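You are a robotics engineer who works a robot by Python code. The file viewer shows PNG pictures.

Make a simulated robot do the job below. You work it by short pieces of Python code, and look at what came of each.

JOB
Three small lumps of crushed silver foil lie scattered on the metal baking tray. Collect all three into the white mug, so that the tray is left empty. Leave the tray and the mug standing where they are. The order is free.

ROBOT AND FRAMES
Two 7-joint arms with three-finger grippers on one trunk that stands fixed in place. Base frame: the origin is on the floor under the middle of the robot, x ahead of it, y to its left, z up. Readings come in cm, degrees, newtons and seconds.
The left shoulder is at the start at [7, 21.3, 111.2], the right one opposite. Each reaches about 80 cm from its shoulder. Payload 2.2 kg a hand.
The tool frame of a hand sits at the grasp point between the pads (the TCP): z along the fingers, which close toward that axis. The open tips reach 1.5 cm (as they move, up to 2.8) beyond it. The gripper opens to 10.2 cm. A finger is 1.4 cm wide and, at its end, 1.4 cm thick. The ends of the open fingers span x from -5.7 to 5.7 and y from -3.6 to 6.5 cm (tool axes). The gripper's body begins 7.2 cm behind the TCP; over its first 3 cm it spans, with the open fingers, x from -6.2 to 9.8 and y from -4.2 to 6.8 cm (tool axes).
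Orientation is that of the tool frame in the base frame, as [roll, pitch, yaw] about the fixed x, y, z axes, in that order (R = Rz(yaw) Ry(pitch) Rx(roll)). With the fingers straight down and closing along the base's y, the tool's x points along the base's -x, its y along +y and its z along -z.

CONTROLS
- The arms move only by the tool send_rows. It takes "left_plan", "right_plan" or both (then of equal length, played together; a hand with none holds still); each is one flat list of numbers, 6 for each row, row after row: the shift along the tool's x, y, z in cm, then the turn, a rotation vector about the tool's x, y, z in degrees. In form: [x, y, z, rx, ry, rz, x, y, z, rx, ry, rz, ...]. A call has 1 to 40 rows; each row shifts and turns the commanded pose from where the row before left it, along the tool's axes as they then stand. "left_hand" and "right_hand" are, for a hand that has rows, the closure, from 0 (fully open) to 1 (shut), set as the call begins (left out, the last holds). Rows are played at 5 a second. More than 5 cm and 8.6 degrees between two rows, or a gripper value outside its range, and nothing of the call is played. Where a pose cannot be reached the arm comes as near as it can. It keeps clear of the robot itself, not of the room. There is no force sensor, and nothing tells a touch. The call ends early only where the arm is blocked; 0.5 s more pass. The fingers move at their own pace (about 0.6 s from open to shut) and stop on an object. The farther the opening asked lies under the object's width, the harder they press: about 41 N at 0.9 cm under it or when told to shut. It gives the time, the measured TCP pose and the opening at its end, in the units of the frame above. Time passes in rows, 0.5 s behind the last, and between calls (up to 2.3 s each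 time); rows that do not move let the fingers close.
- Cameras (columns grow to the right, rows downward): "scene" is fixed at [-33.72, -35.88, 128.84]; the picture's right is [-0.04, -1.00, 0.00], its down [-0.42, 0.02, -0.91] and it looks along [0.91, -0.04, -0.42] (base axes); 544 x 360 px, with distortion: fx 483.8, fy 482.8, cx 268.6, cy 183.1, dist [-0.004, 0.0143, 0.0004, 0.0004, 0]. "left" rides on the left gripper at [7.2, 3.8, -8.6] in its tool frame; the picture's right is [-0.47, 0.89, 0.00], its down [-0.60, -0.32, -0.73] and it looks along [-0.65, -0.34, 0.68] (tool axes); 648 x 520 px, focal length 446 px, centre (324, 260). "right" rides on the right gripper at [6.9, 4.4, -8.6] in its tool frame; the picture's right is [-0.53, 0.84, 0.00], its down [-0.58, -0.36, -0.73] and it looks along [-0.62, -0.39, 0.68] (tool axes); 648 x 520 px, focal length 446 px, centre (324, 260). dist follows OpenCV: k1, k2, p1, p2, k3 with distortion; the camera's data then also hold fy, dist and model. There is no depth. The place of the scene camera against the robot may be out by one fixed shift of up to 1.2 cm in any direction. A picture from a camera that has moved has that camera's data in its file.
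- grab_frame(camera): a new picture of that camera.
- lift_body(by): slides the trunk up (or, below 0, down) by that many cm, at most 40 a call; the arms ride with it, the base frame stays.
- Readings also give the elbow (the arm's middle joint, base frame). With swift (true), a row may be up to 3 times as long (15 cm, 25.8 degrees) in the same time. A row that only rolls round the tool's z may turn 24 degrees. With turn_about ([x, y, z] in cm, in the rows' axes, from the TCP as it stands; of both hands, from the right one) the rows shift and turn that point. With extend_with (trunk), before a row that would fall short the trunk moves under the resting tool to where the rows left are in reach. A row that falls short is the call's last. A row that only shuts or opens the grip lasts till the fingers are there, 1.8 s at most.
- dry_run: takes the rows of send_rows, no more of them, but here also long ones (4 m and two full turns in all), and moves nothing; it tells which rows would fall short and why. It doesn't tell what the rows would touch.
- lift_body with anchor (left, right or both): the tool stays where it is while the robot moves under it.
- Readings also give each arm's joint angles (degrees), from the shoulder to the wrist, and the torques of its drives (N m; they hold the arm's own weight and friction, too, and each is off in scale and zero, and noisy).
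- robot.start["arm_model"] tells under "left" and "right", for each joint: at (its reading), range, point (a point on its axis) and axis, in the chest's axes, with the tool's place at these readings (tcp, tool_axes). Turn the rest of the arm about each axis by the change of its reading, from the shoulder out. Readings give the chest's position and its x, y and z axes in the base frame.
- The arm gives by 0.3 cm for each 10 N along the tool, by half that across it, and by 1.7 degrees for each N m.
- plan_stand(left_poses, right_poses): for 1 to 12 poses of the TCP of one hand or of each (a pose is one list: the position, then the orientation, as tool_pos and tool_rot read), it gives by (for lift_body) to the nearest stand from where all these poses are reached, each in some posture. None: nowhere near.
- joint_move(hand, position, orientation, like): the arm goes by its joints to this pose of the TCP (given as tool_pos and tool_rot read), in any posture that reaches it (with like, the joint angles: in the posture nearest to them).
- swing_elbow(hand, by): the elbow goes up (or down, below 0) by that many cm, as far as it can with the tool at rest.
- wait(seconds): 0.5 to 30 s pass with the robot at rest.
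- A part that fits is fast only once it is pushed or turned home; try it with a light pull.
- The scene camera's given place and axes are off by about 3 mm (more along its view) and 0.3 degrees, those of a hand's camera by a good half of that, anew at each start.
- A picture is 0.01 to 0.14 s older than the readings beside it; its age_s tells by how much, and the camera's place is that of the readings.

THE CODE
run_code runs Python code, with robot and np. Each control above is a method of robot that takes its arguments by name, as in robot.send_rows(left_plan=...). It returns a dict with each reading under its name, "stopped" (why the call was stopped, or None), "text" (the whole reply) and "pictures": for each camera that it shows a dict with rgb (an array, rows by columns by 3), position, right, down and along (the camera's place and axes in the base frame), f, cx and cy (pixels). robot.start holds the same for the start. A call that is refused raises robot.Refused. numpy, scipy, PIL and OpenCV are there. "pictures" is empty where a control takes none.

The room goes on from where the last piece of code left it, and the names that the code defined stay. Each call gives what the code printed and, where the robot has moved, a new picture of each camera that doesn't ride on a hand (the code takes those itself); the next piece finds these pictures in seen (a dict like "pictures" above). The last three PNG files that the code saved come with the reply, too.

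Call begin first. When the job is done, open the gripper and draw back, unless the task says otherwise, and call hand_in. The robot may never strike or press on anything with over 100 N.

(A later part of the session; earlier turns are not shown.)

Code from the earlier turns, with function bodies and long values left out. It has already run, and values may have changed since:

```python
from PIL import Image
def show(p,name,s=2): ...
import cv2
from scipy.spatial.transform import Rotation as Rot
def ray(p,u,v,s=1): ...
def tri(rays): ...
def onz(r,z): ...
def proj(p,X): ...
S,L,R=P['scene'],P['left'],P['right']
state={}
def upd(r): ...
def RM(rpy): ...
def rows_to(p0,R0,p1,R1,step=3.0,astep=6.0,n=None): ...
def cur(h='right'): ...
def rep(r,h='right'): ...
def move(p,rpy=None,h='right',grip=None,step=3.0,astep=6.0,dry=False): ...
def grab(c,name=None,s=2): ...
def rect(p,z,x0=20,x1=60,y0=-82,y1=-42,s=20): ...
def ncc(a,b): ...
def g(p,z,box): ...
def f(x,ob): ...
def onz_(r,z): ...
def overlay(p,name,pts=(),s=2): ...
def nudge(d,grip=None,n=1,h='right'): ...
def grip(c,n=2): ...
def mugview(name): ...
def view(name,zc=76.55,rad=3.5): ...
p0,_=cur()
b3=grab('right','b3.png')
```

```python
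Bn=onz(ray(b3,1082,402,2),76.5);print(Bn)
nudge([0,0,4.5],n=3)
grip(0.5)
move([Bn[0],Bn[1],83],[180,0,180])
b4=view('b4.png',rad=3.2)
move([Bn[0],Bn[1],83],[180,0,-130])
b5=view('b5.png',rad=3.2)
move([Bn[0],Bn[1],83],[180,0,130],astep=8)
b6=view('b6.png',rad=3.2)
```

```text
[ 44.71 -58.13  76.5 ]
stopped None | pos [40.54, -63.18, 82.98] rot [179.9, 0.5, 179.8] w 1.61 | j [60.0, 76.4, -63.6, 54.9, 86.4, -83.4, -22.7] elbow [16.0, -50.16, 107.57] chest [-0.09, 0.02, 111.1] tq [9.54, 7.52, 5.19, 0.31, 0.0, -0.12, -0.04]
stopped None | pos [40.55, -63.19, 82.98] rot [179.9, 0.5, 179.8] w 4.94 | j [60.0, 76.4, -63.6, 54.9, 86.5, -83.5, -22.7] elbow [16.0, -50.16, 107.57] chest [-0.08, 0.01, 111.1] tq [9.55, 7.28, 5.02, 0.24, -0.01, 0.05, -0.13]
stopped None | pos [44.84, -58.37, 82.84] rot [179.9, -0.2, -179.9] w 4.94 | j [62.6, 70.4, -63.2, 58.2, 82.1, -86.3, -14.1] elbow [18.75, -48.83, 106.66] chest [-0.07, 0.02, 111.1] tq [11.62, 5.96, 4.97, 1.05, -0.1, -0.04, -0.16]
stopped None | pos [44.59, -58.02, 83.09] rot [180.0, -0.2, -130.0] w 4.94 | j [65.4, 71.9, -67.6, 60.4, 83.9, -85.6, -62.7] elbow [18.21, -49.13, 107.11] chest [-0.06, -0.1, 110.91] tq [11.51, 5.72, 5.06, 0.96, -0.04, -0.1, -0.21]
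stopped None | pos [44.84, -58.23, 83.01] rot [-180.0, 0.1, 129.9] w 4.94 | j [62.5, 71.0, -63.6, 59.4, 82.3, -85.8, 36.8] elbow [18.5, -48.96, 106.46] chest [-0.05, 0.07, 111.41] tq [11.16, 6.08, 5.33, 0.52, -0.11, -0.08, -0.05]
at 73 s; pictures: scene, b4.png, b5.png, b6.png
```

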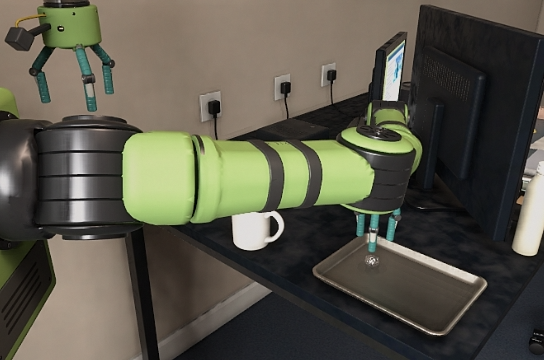

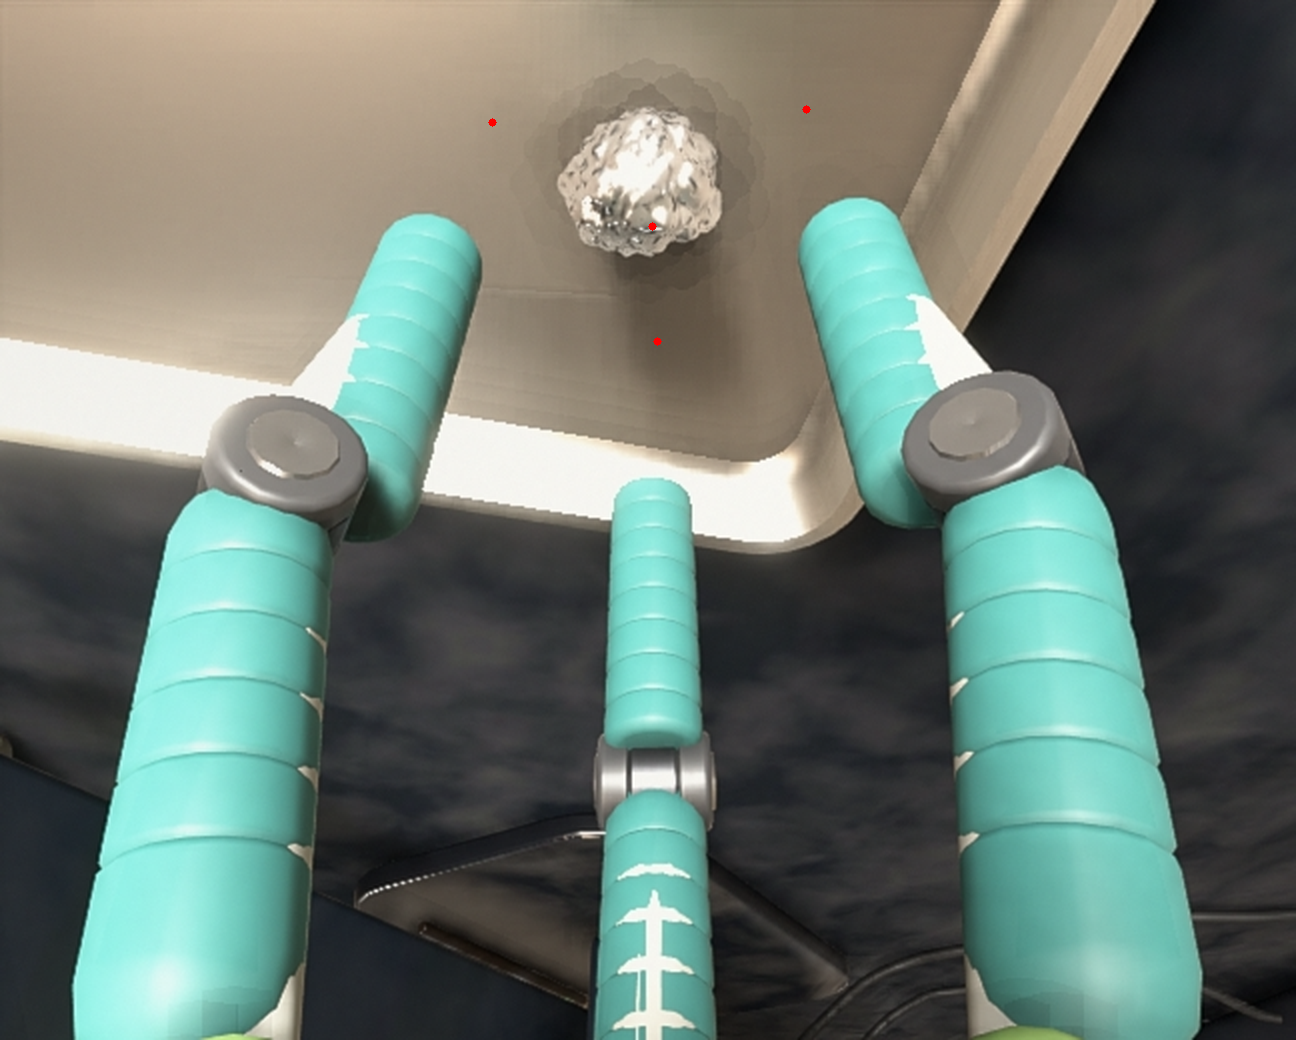

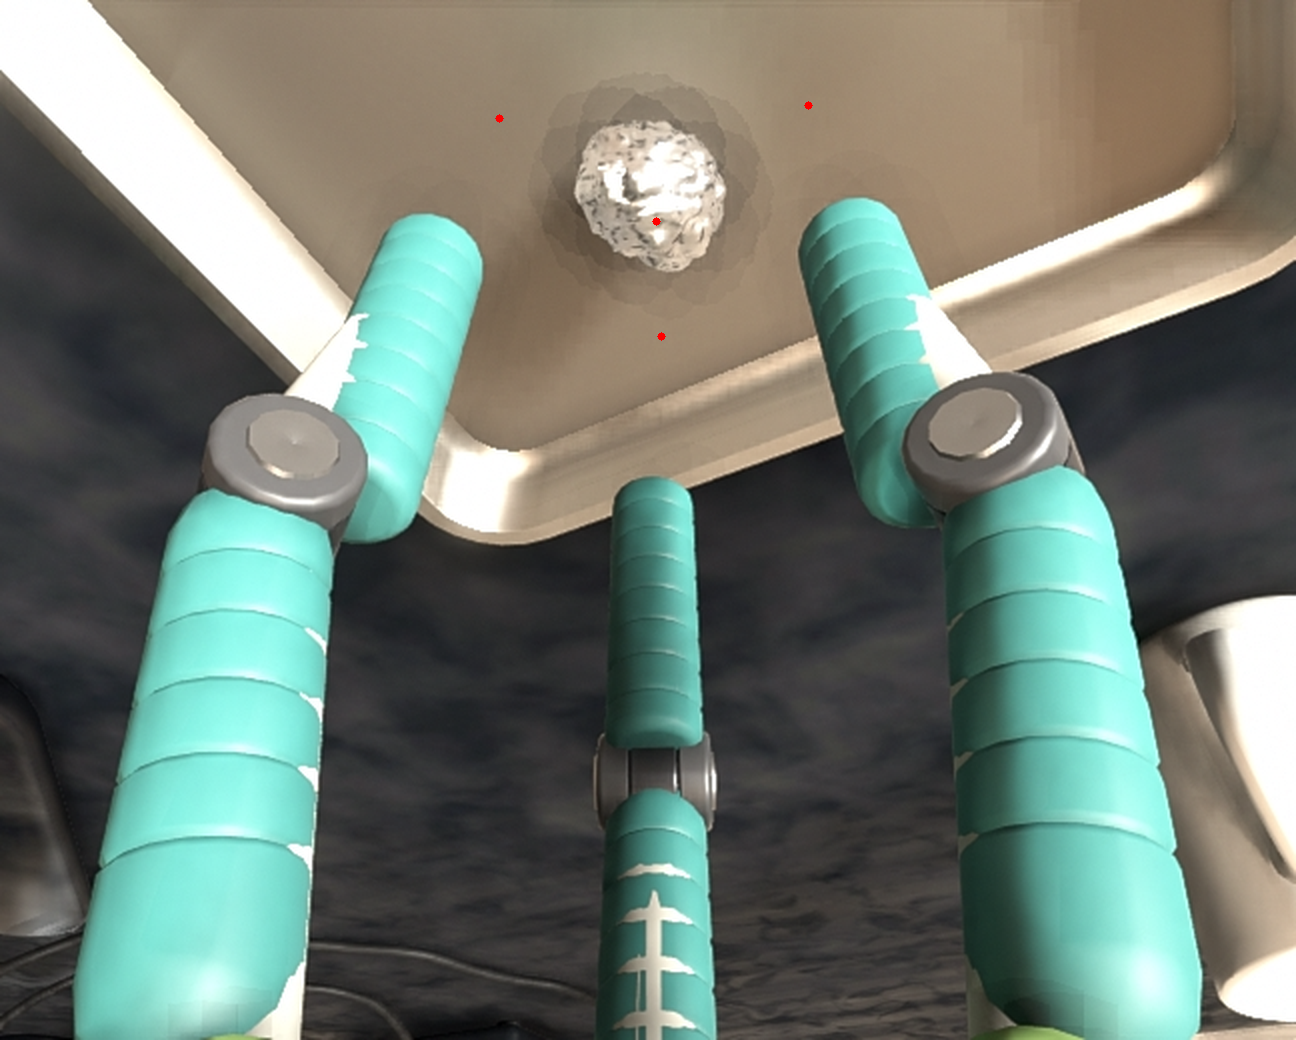

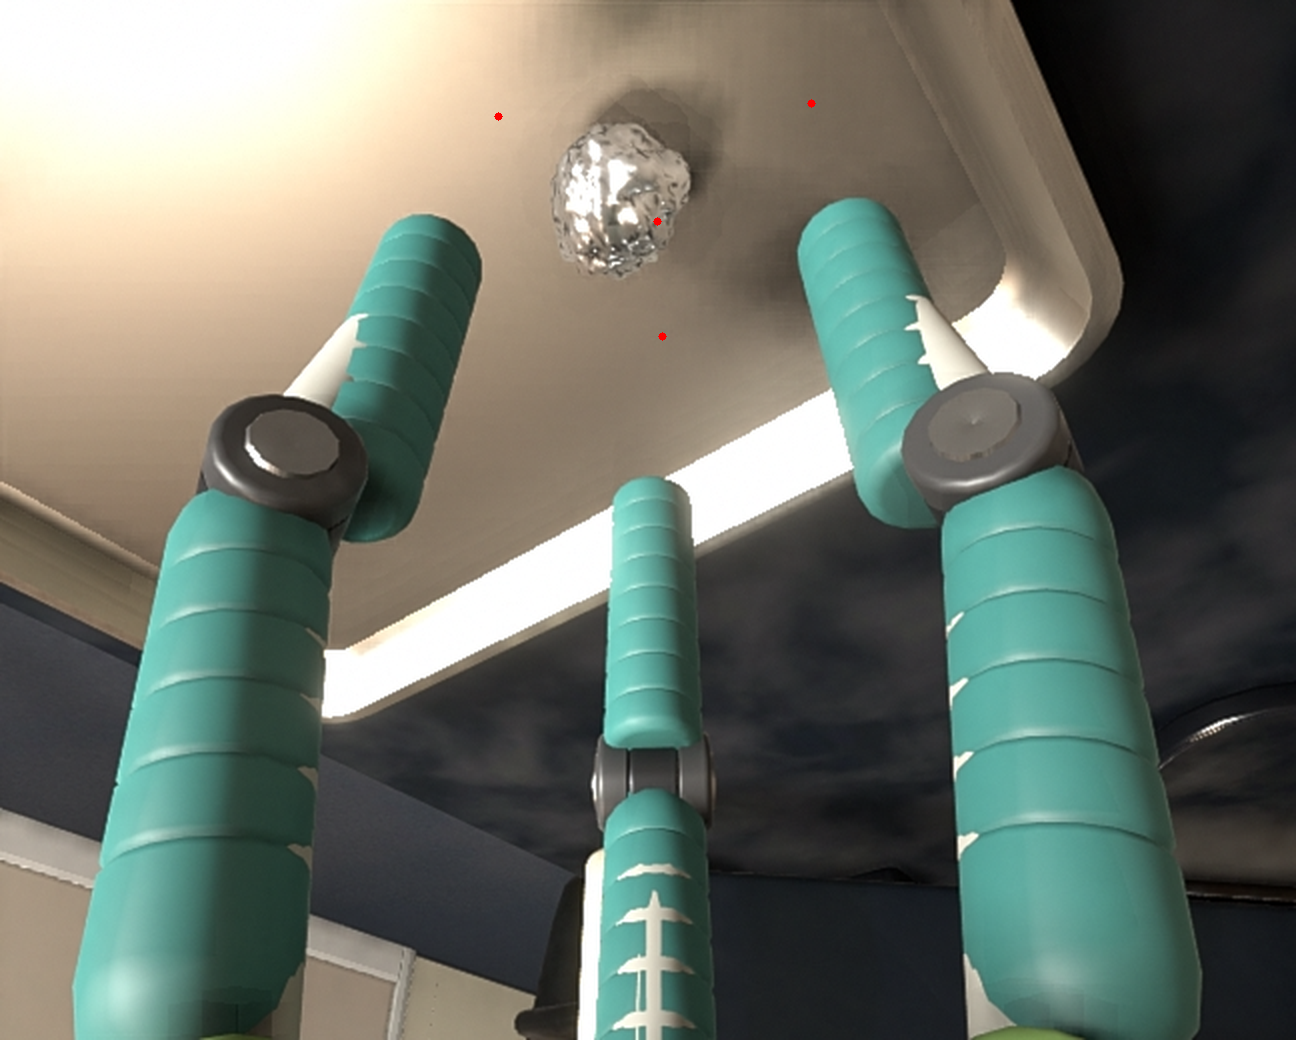

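```python
print(tri([ray(b4,640,183,2),ray(b5,651,194,2),ray(b6,620,198,2)]))
print(tri([ray(b4,640,183,2),ray(b5,651,194,2),ray(b6,620,198,2),ray(b3,1082,402,2)]))
polys=[(b4,[(557,182),(575,155),(600,125),(640,106),(680,114),(715,145),(723,205),(712,232),(650,256),(605,252),(580,238)]),
(b5,[(574,188),(585,145),(615,123),(665,121),(705,145),(727,185),(720,230),(695,262),(670,272),(630,257),(590,228)]),
(b6,[(551,190),(565,150),(595,125),(630,123),(685,155),(691,185),(670,240),(650,266),(615,278),(580,270),(557,245)]),
(b3,[(980,385),(1015,345),(1065,327),(1115,326),(1165,350),(1185,380),(1178,437),(1120,477),(1045,477),(992,457)])]
g_=np.mgrid[42:47:0.05,-61:-55.5:0.05,74.5:78.5:0.05].reshape(3,-1).T
keep=np.ones(len(g_),bool)
for p,poly in polys:
    m=np.zeros((1040,1296),'u1');cv2.fillPoly(m,[np.array(poly,'i4')],1);m=cv2.dilate(m,np.ones((7,7)))
    D=g_-p['position'];z=D@p['along'];u=((p['cx']+p['f']*(D@p['right'])/z)*2).astype(int).clip(0,1295);v=((p['cy']+p['f']*(D@p['down'])/z)*2).astype(int).clip(0,1039)
    keep&=m[v,u]>0
H=g_[keep];print(H.mean(0),H.min(0),H.max(0))
c=H.mean(0)
for a in range(0,360,15):
    d=np.array([np.cos(np.radians(a)),np.sin(np.radians(a))]);s=(H[:,:2]-c[:2])@d;k=s>s.max()-0.08
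    print(a,round(s.max(),2),'z',H[k,2].mean().round(2),'lat',((H[k,:2]-c[:2])@np.array([-d[1],d[0]])).mean().round(2))
Image.fromarray(np.hstack([rect(p,c[2],41.5,47.5,-61.2,-55.2,s=60) for p in (b4,b5,b6)])).save('rect.png')
```

```text
(array([ 44.21, -58.18,  76.15]), [0.04, 0.09, 0.11])
(array([ 44.15, -58.11,  76.62]), [0.14, 0.18, 0.24, 0.3])
[ 44.32603036 -58.16070572  76.53704959] [ 42.9  -59.55  74.5 ] [ 45.65 -56.8   78.45]
0 1.32 z 74.7 lat -0.33
15 1.23 z 75.69 lat 0.1
30 1.36 z 76.43 lat 0.35
45 1.44 z 76.44 lat 0.14
60 1.44 z 76.46 lat -0.09
75 1.41 z 76.45 lat -0.08
90 1.36 z 76.53 lat -0.18
105 1.32 z 76.99 lat 0.04
120 1.45 z 77.65 lat 0.59
135 1.58 z 77.72 lat 0.32
150 1.62 z 77.67 lat -0.03
165 1.57 z 77.52 lat -0.34
180 1.43 z 77.18 lat -0.39
195 1.46 z 76.7 lat 0.21
210 1.52 z 76.68 lat 0.08
225 1.5 z 76.65 lat 0.01
240 1.51 z 76.62 lat -0.14
255 1.45 z 76.6 lat -0.29
270 1.39 z 75.96 lat 0.35
285 1.58 z 74.97 lat 0.59
300 1.72 z 74.76 lat 0.28
315 1.74 z 74.7 lat -0.12
330 1.66 z 74.64 lat -0.5
345 1.47 z 74.61 lat -0.68
at 73 s; pictures: rect.png
```

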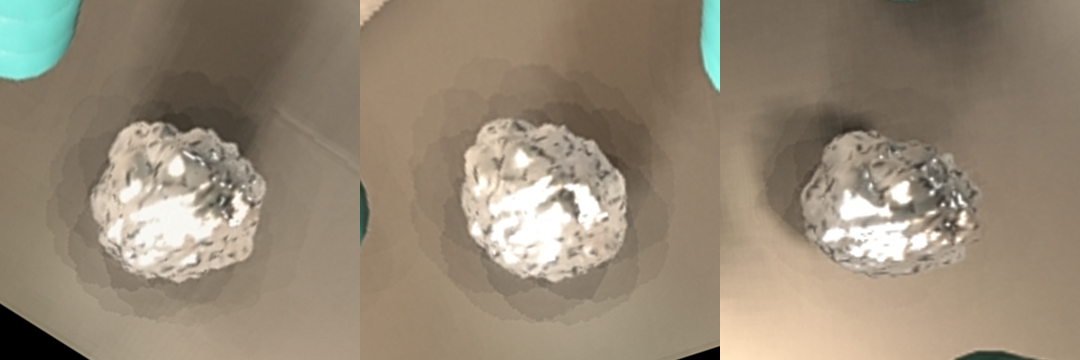

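```python
move([44.25,-58.17,82],[180,0,180],astep=8,grip=0.54)
move([44.25,-58.17,79.8],[180,0,180],step=0.8)
p0,_=cur(); nudge([44.25-p0[0],-58.17-p0[1],78.2-p0[2]],n=4)
b7=view('b7.png',zc=76.4,rad=2.95)
```

```text
stopped None | pos [44.16, -58.12, 82.06] rot [-179.8, 0.2, -179.9] w 4.54 | j [59.6, 72.2, -62.7, 61.5, 82.9, -84.0, -12.6] elbow [17.87, -49.28, 106.62] chest [-0.06, 0.08, 111.41] tq [10.3, 6.89, 5.66, 0.24, -0.06, 0.02, -0.16]
stopped None | pos [44.37, -58.16, 79.93] rot [179.6, -0.3, -180.0] w 4.54 | j [57.9, 69.8, -63.0, 57.7, 83.1, -81.9, -14.4] elbow [18.69, -48.84, 105.79] chest [-0.06, 0.07, 111.41] tq [10.65, 7.34, 5.01, 0.26, -0.12, 0.15, -0.12]
stopped None | pos [44.08, -58.22, 78.08] rot [179.6, -0.3, -179.9] w 4.54 | j [55.9, 69.0, -63.1, 56.3, 83.5, -79.6, -15.1] elbow [18.78, -48.36, 105.26] chest [-0.06, 0.08, 111.41] tq [10.51, 7.81, 5.24, 0.45, 0.01, 0.12, -0.08]
at 77 s; pictures: scene, b7.png
```

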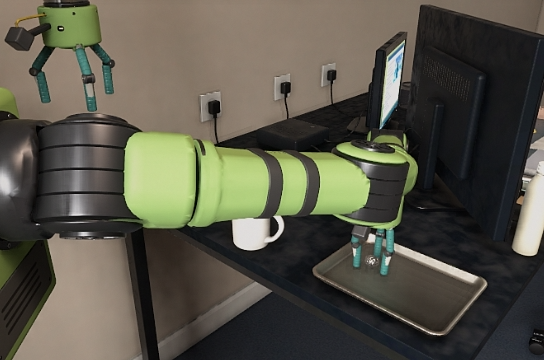

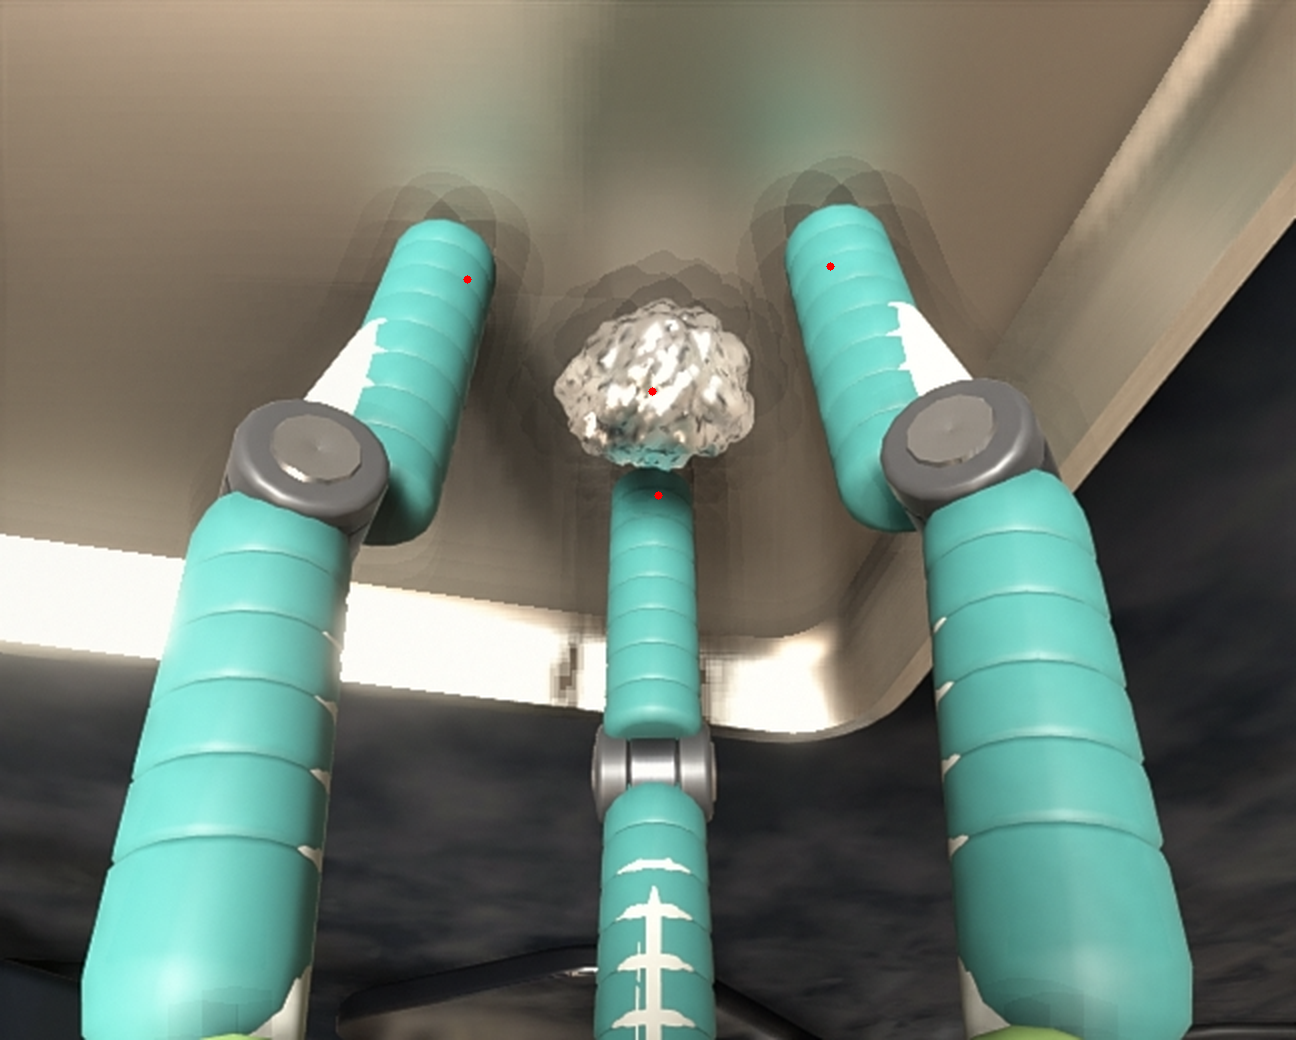

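```python
ims=[]
for c in (0.62,0.66,0.70,0.735):
    grip(c); ims.append(grab('right')['rgb'][90:290,220:430])
Image.fromarray(np.vstack([np.hstack(ims[:2]),np.hstack(ims[2:])])).resize((1260,1200),Image.LANCZOS).save('seq.png')
```

```text
stopped None | pos [44.09, -58.2, 78.11] rot [179.7, -0.3, -180.0] w 3.73 | j [55.9, 69.1, -63.1, 56.4, 83.5, -79.6, -15.0] elbow [18.52, -48.81, 104.84] chest [-0.07, 0.09, 111.41] tq [10.25, 8.13, 4.94, 0.56, 0.02, -0.06, -0.08]
stopped None | pos [44.07, -58.19, 78.11] rot [179.7, -0.2, -180.0] w 3.21 | j [55.8, 69.2, -63.1, 56.6, 83.5, -79.4, -14.9] elbow [18.75, -48.58, 104.86] chest [-0.09, 0.11, 111.41] tq [9.68, 7.64, 4.89, 0.76, 0.05, 0.04, -0.12]
stopped None | pos [44.09, -58.17, 78.1] rot [179.8, 0.0, -179.9] w 2.79 | j [55.7, 69.3, -63.0, 57.0, 83.5, -79.2, -14.7] elbow [18.66, -48.77, 105.11] chest [-0.08, 0.11, 111.41] tq [9.54, 7.55, 4.51, 0.45, 0.04, -0.09, -0.1]
stopped None | pos [44.08, -58.23, 78.1] rot [179.9, 0.0, -179.9] w 2.53 | j [55.6, 69.3, -63.0, 56.9, 83.5, -79.1, -14.8] elbow [18.66, -48.77, 105.11] chest [-0.08, 0.08, 111.39] tq [10.04, 7.55, 4.59, 0.56, -0.17, -0.06, -0.14]
at 80 s; pictures: scene, seq.png
```

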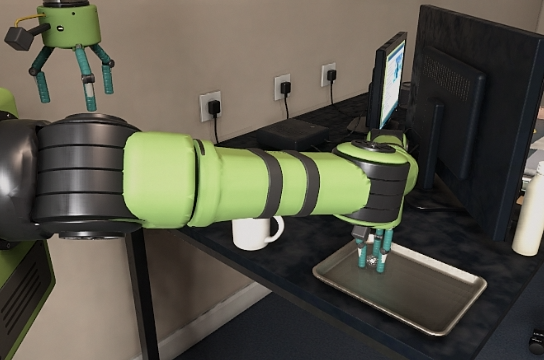

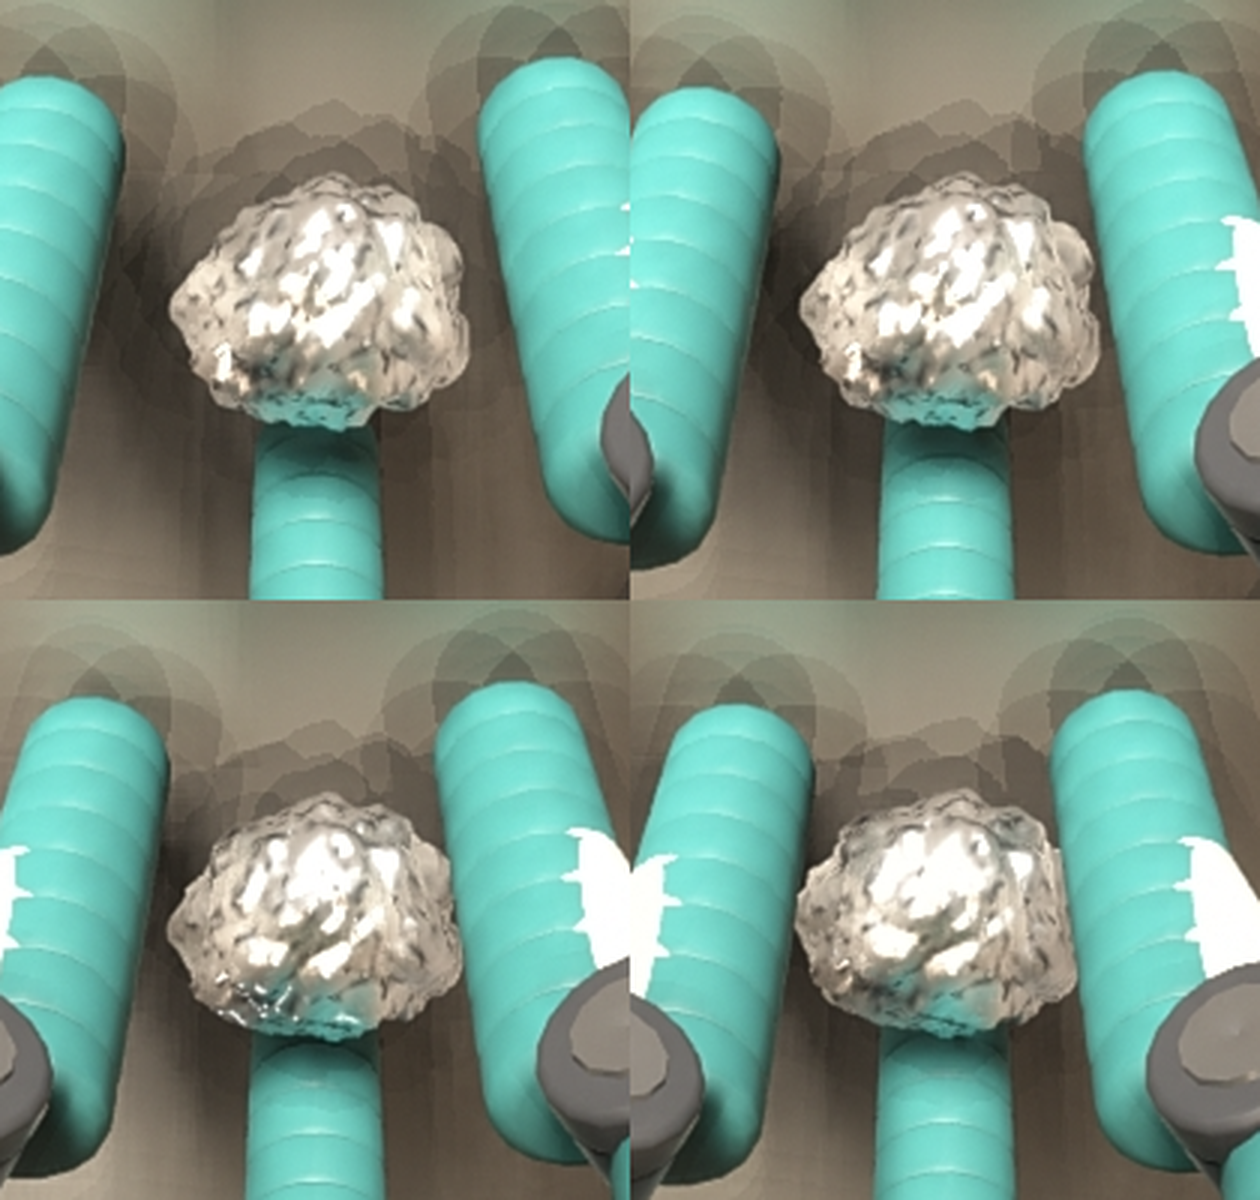

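```python
nudge([0,0,0.12])
ims=[]
for c in (0.77,0.805):
    grip(c); ims.append(grab('right')['rgb'][90:290,220:430])
    if state['right_gripper_width']-(10*(1-c)-0.15)>0.2: break
Image.fromarray(np.hstack(ims)).resize((630*len(ims),600),Image.LANCZOS).save('seq.png')
```

```text
stopped None | pos [44.13, -58.15, 78.26] rot [179.9, -0.1, -179.9] w 2.53 | j [55.7, 69.5, -63.0, 57.1, 83.4, -79.3, -14.6] elbow [18.56, -48.73, 105.12] chest [-0.06, 0.03, 111.39] tq [11.51, 8.13, 5.34, 0.62, 0.0, -0.1, -0.07]
stopped None | pos [44.15, -58.14, 78.31] rot [179.8, -0.1, -179.9] w 2.19 | j [55.7, 69.5, -63.0, 57.2, 83.4, -79.3, -14.6] elbow [18.56, -48.73, 105.12] chest [-0.06, 0.03, 111.39] tq [10.26, 8.0, 4.79, 0.52, -0.05, 0.01, -0.12]
stopped None | pos [44.14, -58.14, 78.3] rot [179.9, -0.1, -179.9] w 2.12 | j [55.7, 69.5, -63.0, 57.2, 83.4, -79.3, -14.6] elbow [18.56, -48.73, 105.12] chest [-0.06, 0.03, 111.39] tq [11.03, 8.07, 5.2, 0.26, -0.03, 0.0, -0.13]
at 82 s; pictures: scene, seq.png
```

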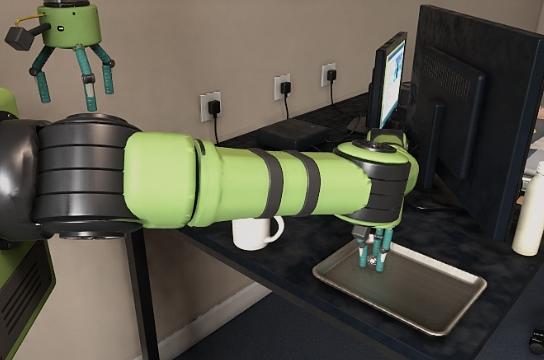

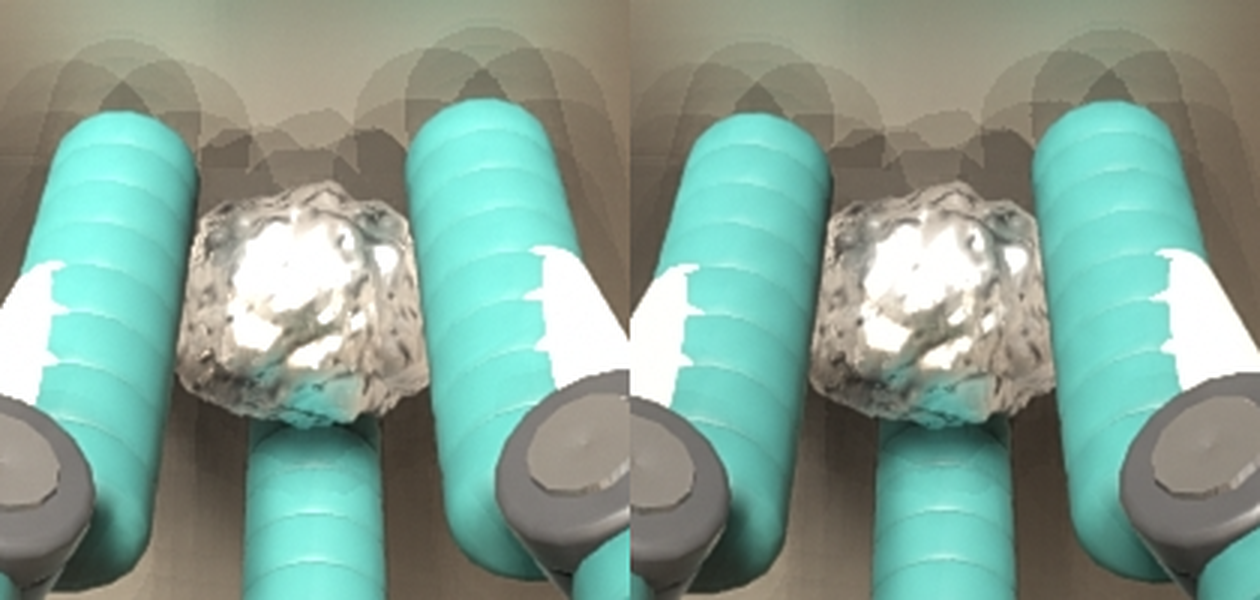

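```python
nudge([0,0,3],n=5)
b8=grab('right','b8.png')
```

```text
stopped None | pos [44.26, -58.2, 81.19] rot [179.9, 0.0, -179.9] w 2.12 | j [58.3, 71.2, -61.8, 59.9, 82.7, -83.4, -13.5] elbow [17.94, -49.14, 106.08] chest [-0.06, 0.04, 111.39] tq [11.11, 7.55, 5.7, 0.58, -0.1, -0.15, -0.08]
at 84 s; pictures: scene, b8.png
```

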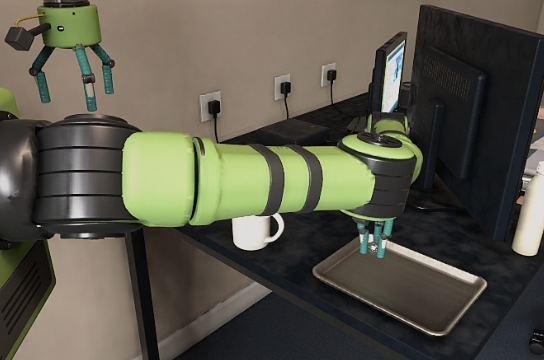

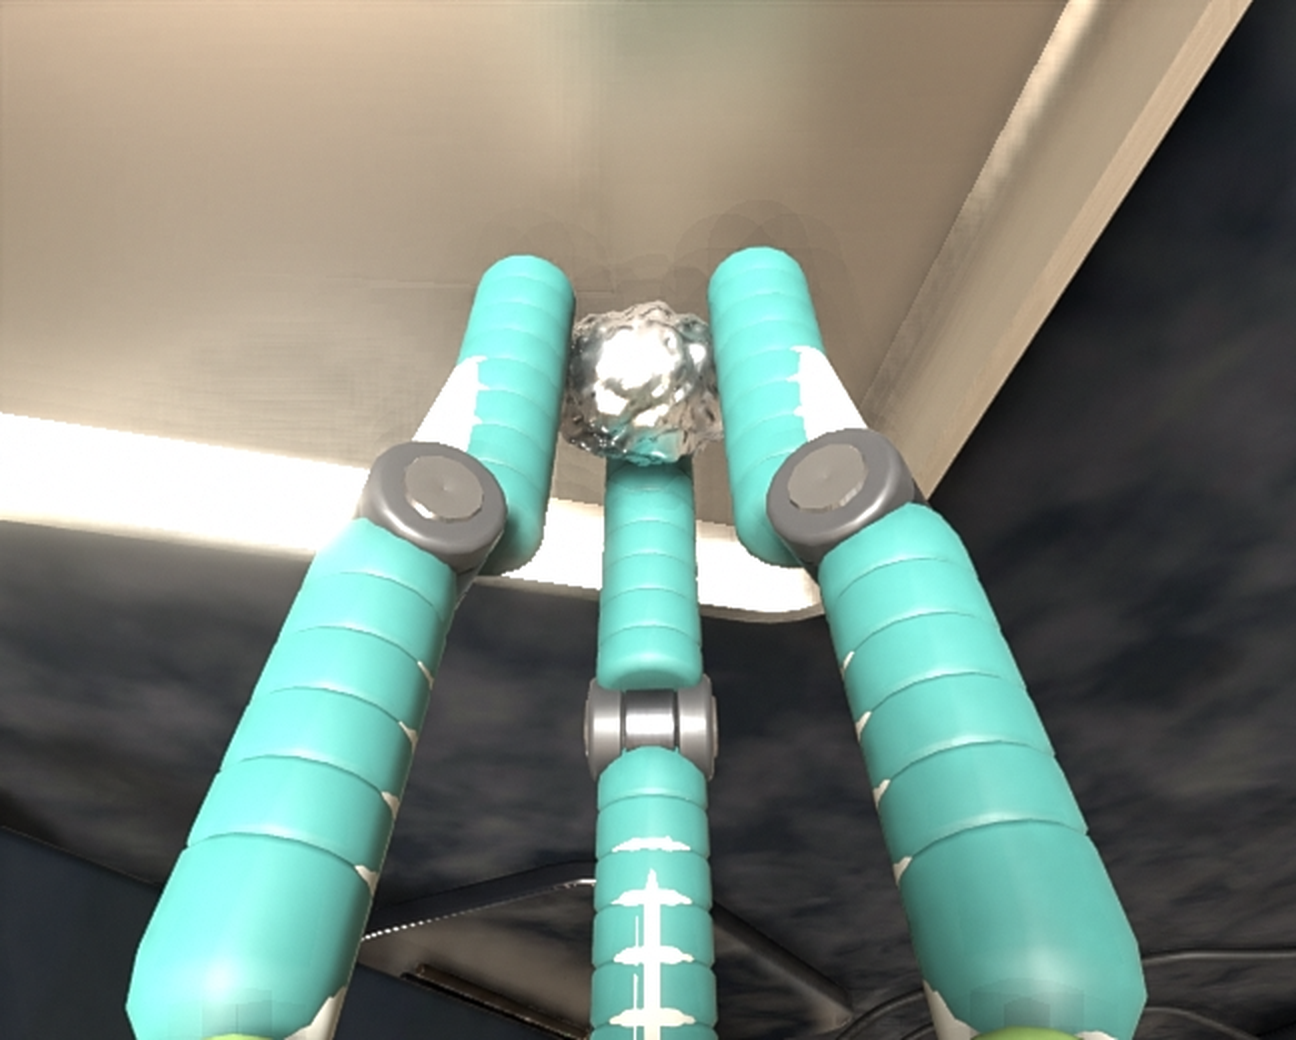

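```python
move([44.5,-55,91.5],[180,0,180],step=1.8)
move([54.5,-35.1,91.5],[180,0,-150],step=2.0,astep=4)
move([54.5,-35.08,88.6],[180,0,-150],step=1.0)
b9=mugview('b9.png')
```

```text
stopped None | pos [44.38, -55.06, 91.39] rot [179.8, -0.1, -179.9] w 2.12 | j [70.0, 74.8, -60.2, 71.6, 81.9, -98.3, -5.3] elbow [17.33, -49.53, 109.34] chest [0.05, 0.0, 111.32] tq [10.93, 3.74, 5.83, 0.72, -0.07, -0.09, -0.17]
stopped None | pos [54.83, -35.08, 91.62] rot [-179.9, -0.1, -150.3] w 2.12 | j [77.2, 49.3, -64.7, 74.2, 77.4, -102.5, -8.1] elbow [28.41, -42.36, 107.75] chest [0.05, -0.02, 111.19] tq [16.44, 1.3, 5.54, 0.93, 0.05, -0.09, -0.12]
stopped None | pos [54.4, -35.05, 88.53] rot [-179.9, -0.1, -150.3] w 2.12 | j [73.5, 50.0, -65.1, 75.5, 76.5, -99.0, -7.7] elbow [27.43, -42.85, 106.22] chest [0.07, 0.01, 111.19] tq [15.22, 2.66, 5.97, 1.67, 0.0, 0.05, -0.14]
at 90 s; pictures: scene, b9.png
```

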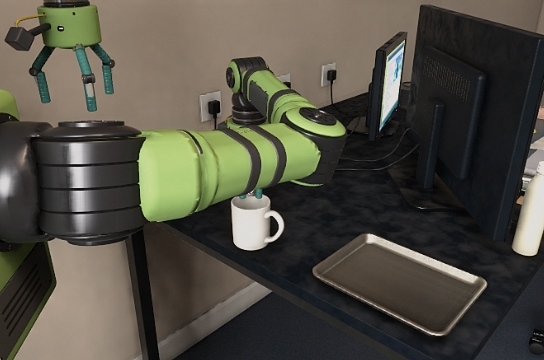

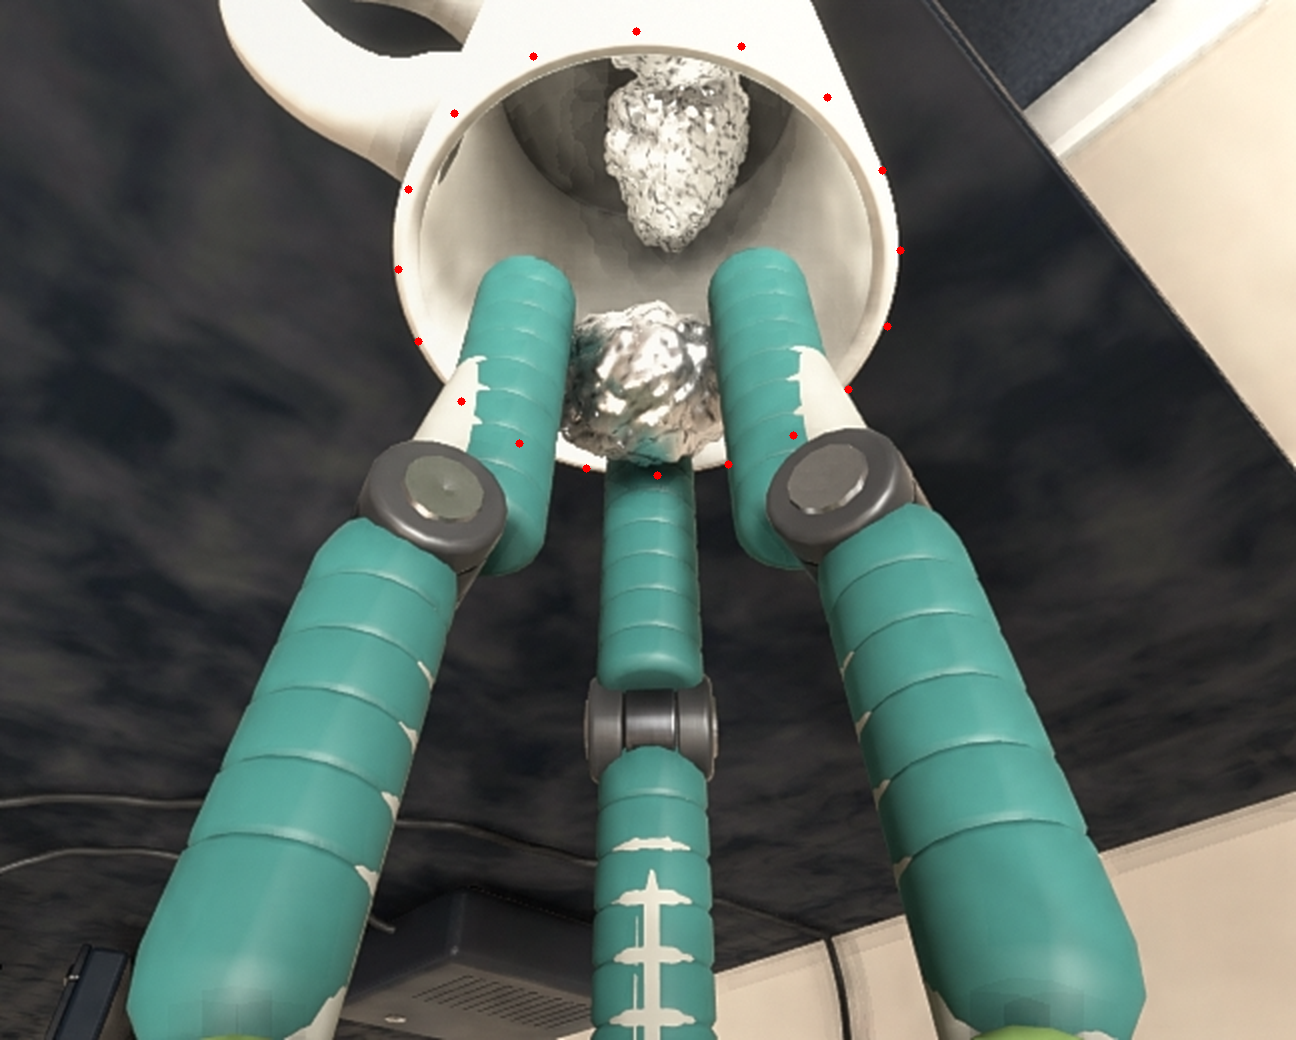

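```python
nudge([0.08,-0.03,-3.3],n=5)
grip(0.68,n=4)
b10=grab('right','b10.png')
nudge([0,0,7],n=6)
```

```text
stopped None | pos [54.54, -35.3, 85.21] rot [-179.9, -0.1, -150.3] w 2.12 | j [69.9, 49.5, -65.6, 74.2, 75.0, -95.0, -8.5] elbow [27.78, -42.36, 104.6] chest [0.08, 0.0, 111.19] tq [15.33, 2.31, 5.87, 1.77, -0.08, 0.1, -0.12]
stopped None | pos [54.52, -35.14, 85.32] rot [-179.9, 0.0, -150.3] w 3.0 | j [70.0, 49.6, -65.5, 74.3, 75.1, -95.1, -8.5] elbow [27.78, -42.36, 104.6] chest [0.07, 0.0, 111.19] tq [15.45, 2.91, 5.92, 1.65, -0.01, -0.03, -0.06]
stopped None | pos [54.46, -35.04, 92.3] rot [-179.9, 0.0, -150.3] w 3.0 | j [78.2, 49.9, -65.0, 75.0, 78.2, -103.3, -7.7] elbow [28.3, -42.82, 107.73] chest [0.0, 0.14, 111.09] tq [15.99, 1.46, 5.79, 1.34, 0.0, -0.1, -0.16]
at 94 s; pictures: scene, b10.png
```

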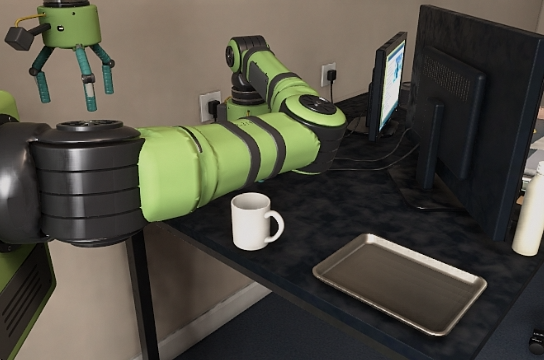

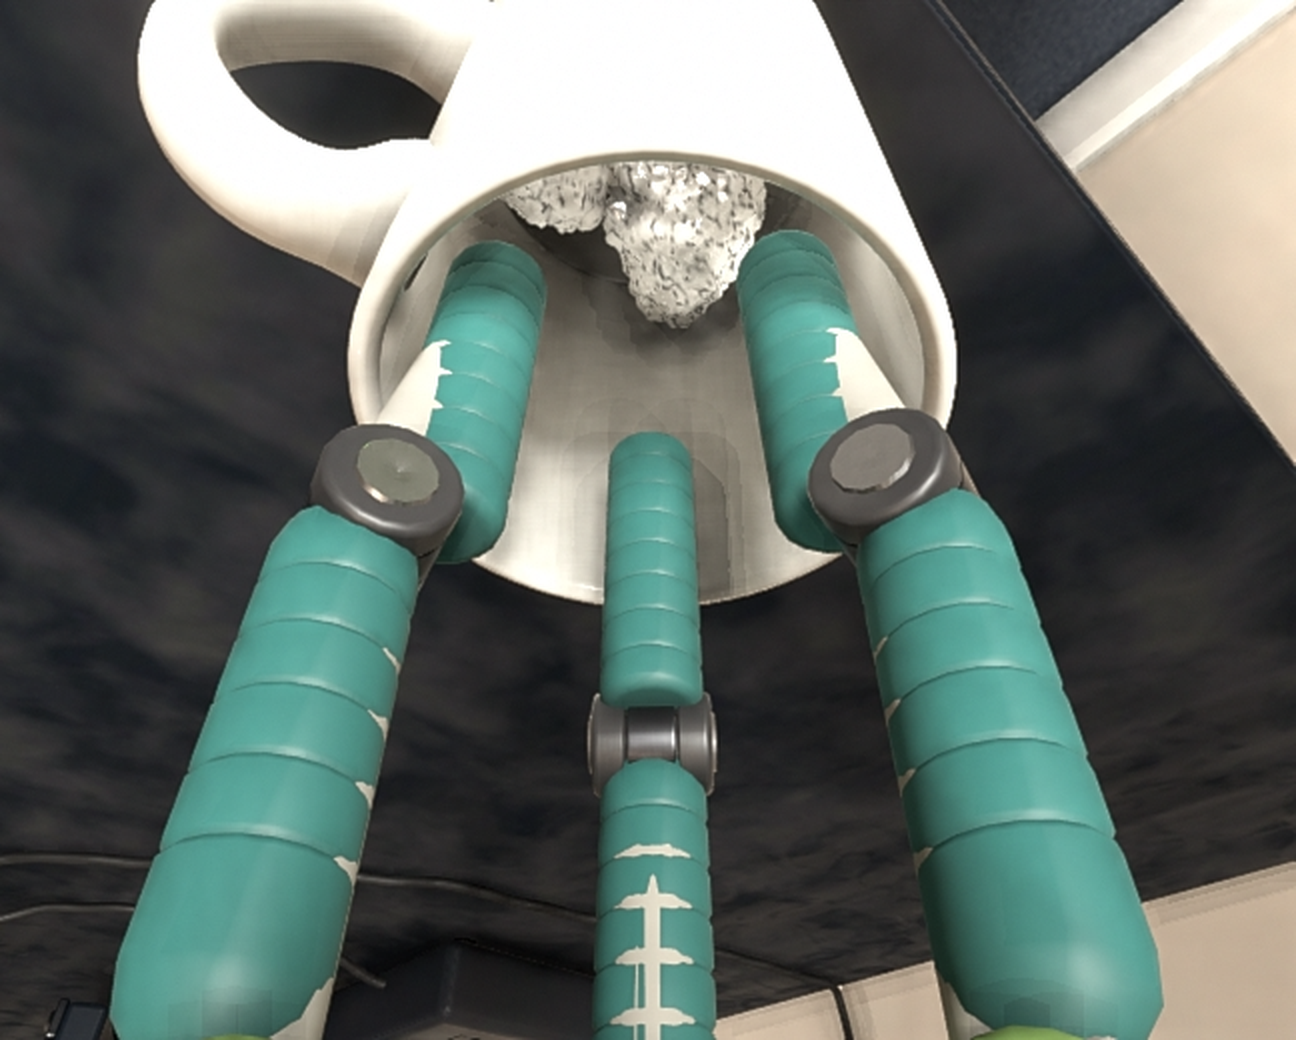

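```python
Rv=Rot.from_euler('x',25,degrees=True)*RM([180,0,122])
print(Rv.apply([0,0,1]),Rv.apply([6.9,4.4,-8.6]))
rpy=Rv.as_euler('xyz',degrees=True)
r=move([54.4,-36.8,95],rpy,dry=True)
if 'every row is in reach' in r['text']:
    move([54.4,-36.8,95],rpy,grip=0.0)
    v=grab('right','v.png')
```

```text
[ 8.32667268e-17  4.22618262e-01 -9.06307787e-01] [ 0.0749687   3.78195965 11.25260685]
every row is in reach
stopped None | pos [54.36, -37.04, 94.72] rot [166.2, -21.4, 125.1] w 9.98 | j [75.0, 51.1, -52.6, 57.2, 93.7, -104.7, 64.5] elbow [27.3, -43.49, 107.45] chest [0.07, -0.1, 111.34] tq [15.74, 2.06, 5.54, 2.4, 0.65, 0.02, -0.06]
at 98 s; pictures: scene, v.png
```

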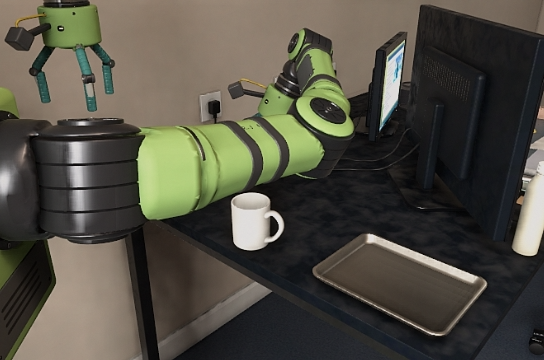

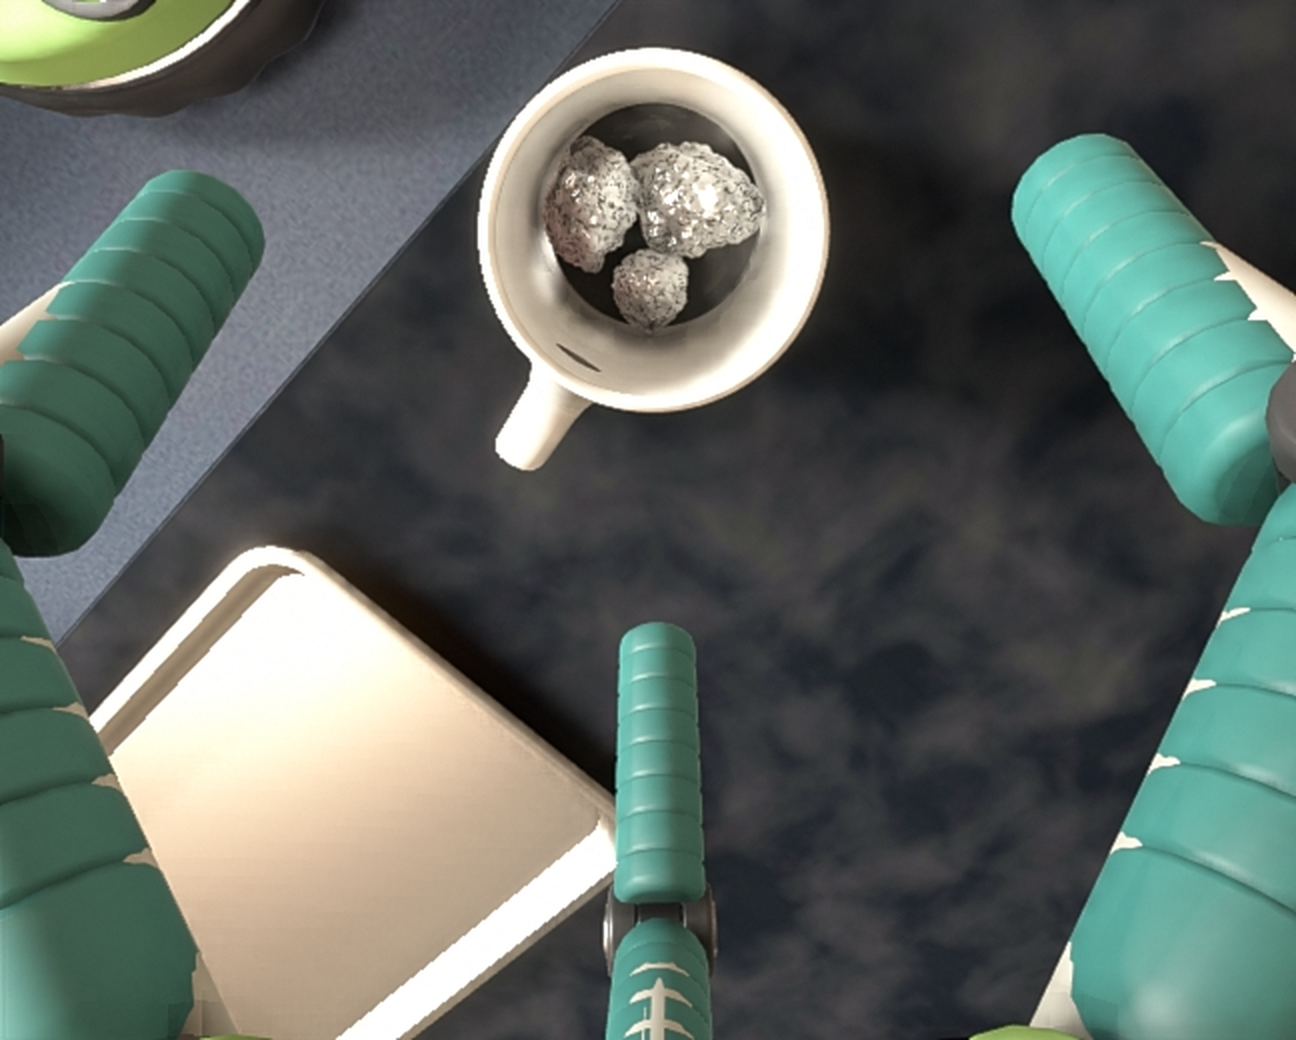

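```python
move([42,-44,99],[180,0,180])
move([31,-44,103],[180,0,180])
f=grab('right','f.png')
s=grab('scene')
a=Image.fromarray(S['rgb'][180:345,220:544]).resize((1296,660),Image.LANCZOS);b=Image.fromarray(s['rgb'][180:345,220:544]).resize((1296,660),Image.LANCZOS)
Image.fromarray(np.vstack([np.array(a),np.array(b)])).save('cmp.png')
```

```text
stopped None | pos [41.98, -43.8, 99.26] rot [-180.0, 0.1, 179.6] w 9.98 | j [79.3, 76.7, -59.1, 97.5, 90.1, -110.6, 20.6] elbow [16.44, -50.02, 110.79] chest [-0.02, -0.04, 110.98] tq [9.54, 2.63, 6.09, 0.33, 0.0, -0.07, -0.15]
stopped None | pos [30.94, -43.95, 102.98] rot [-179.6, -0.1, -179.7] w 9.98 | j [80.2, 95.6, -53.8, 116.5, 103.2, -113.2, 23.6] elbow [6.23, -51.65, 112.79] chest [-0.04, 0.02, 111.03] tq [4.99, 1.49, 5.68, -1.27, 0.08, -0.06, -0.09]
at 102 s; pictures: scene, f.png, cmp.png
```

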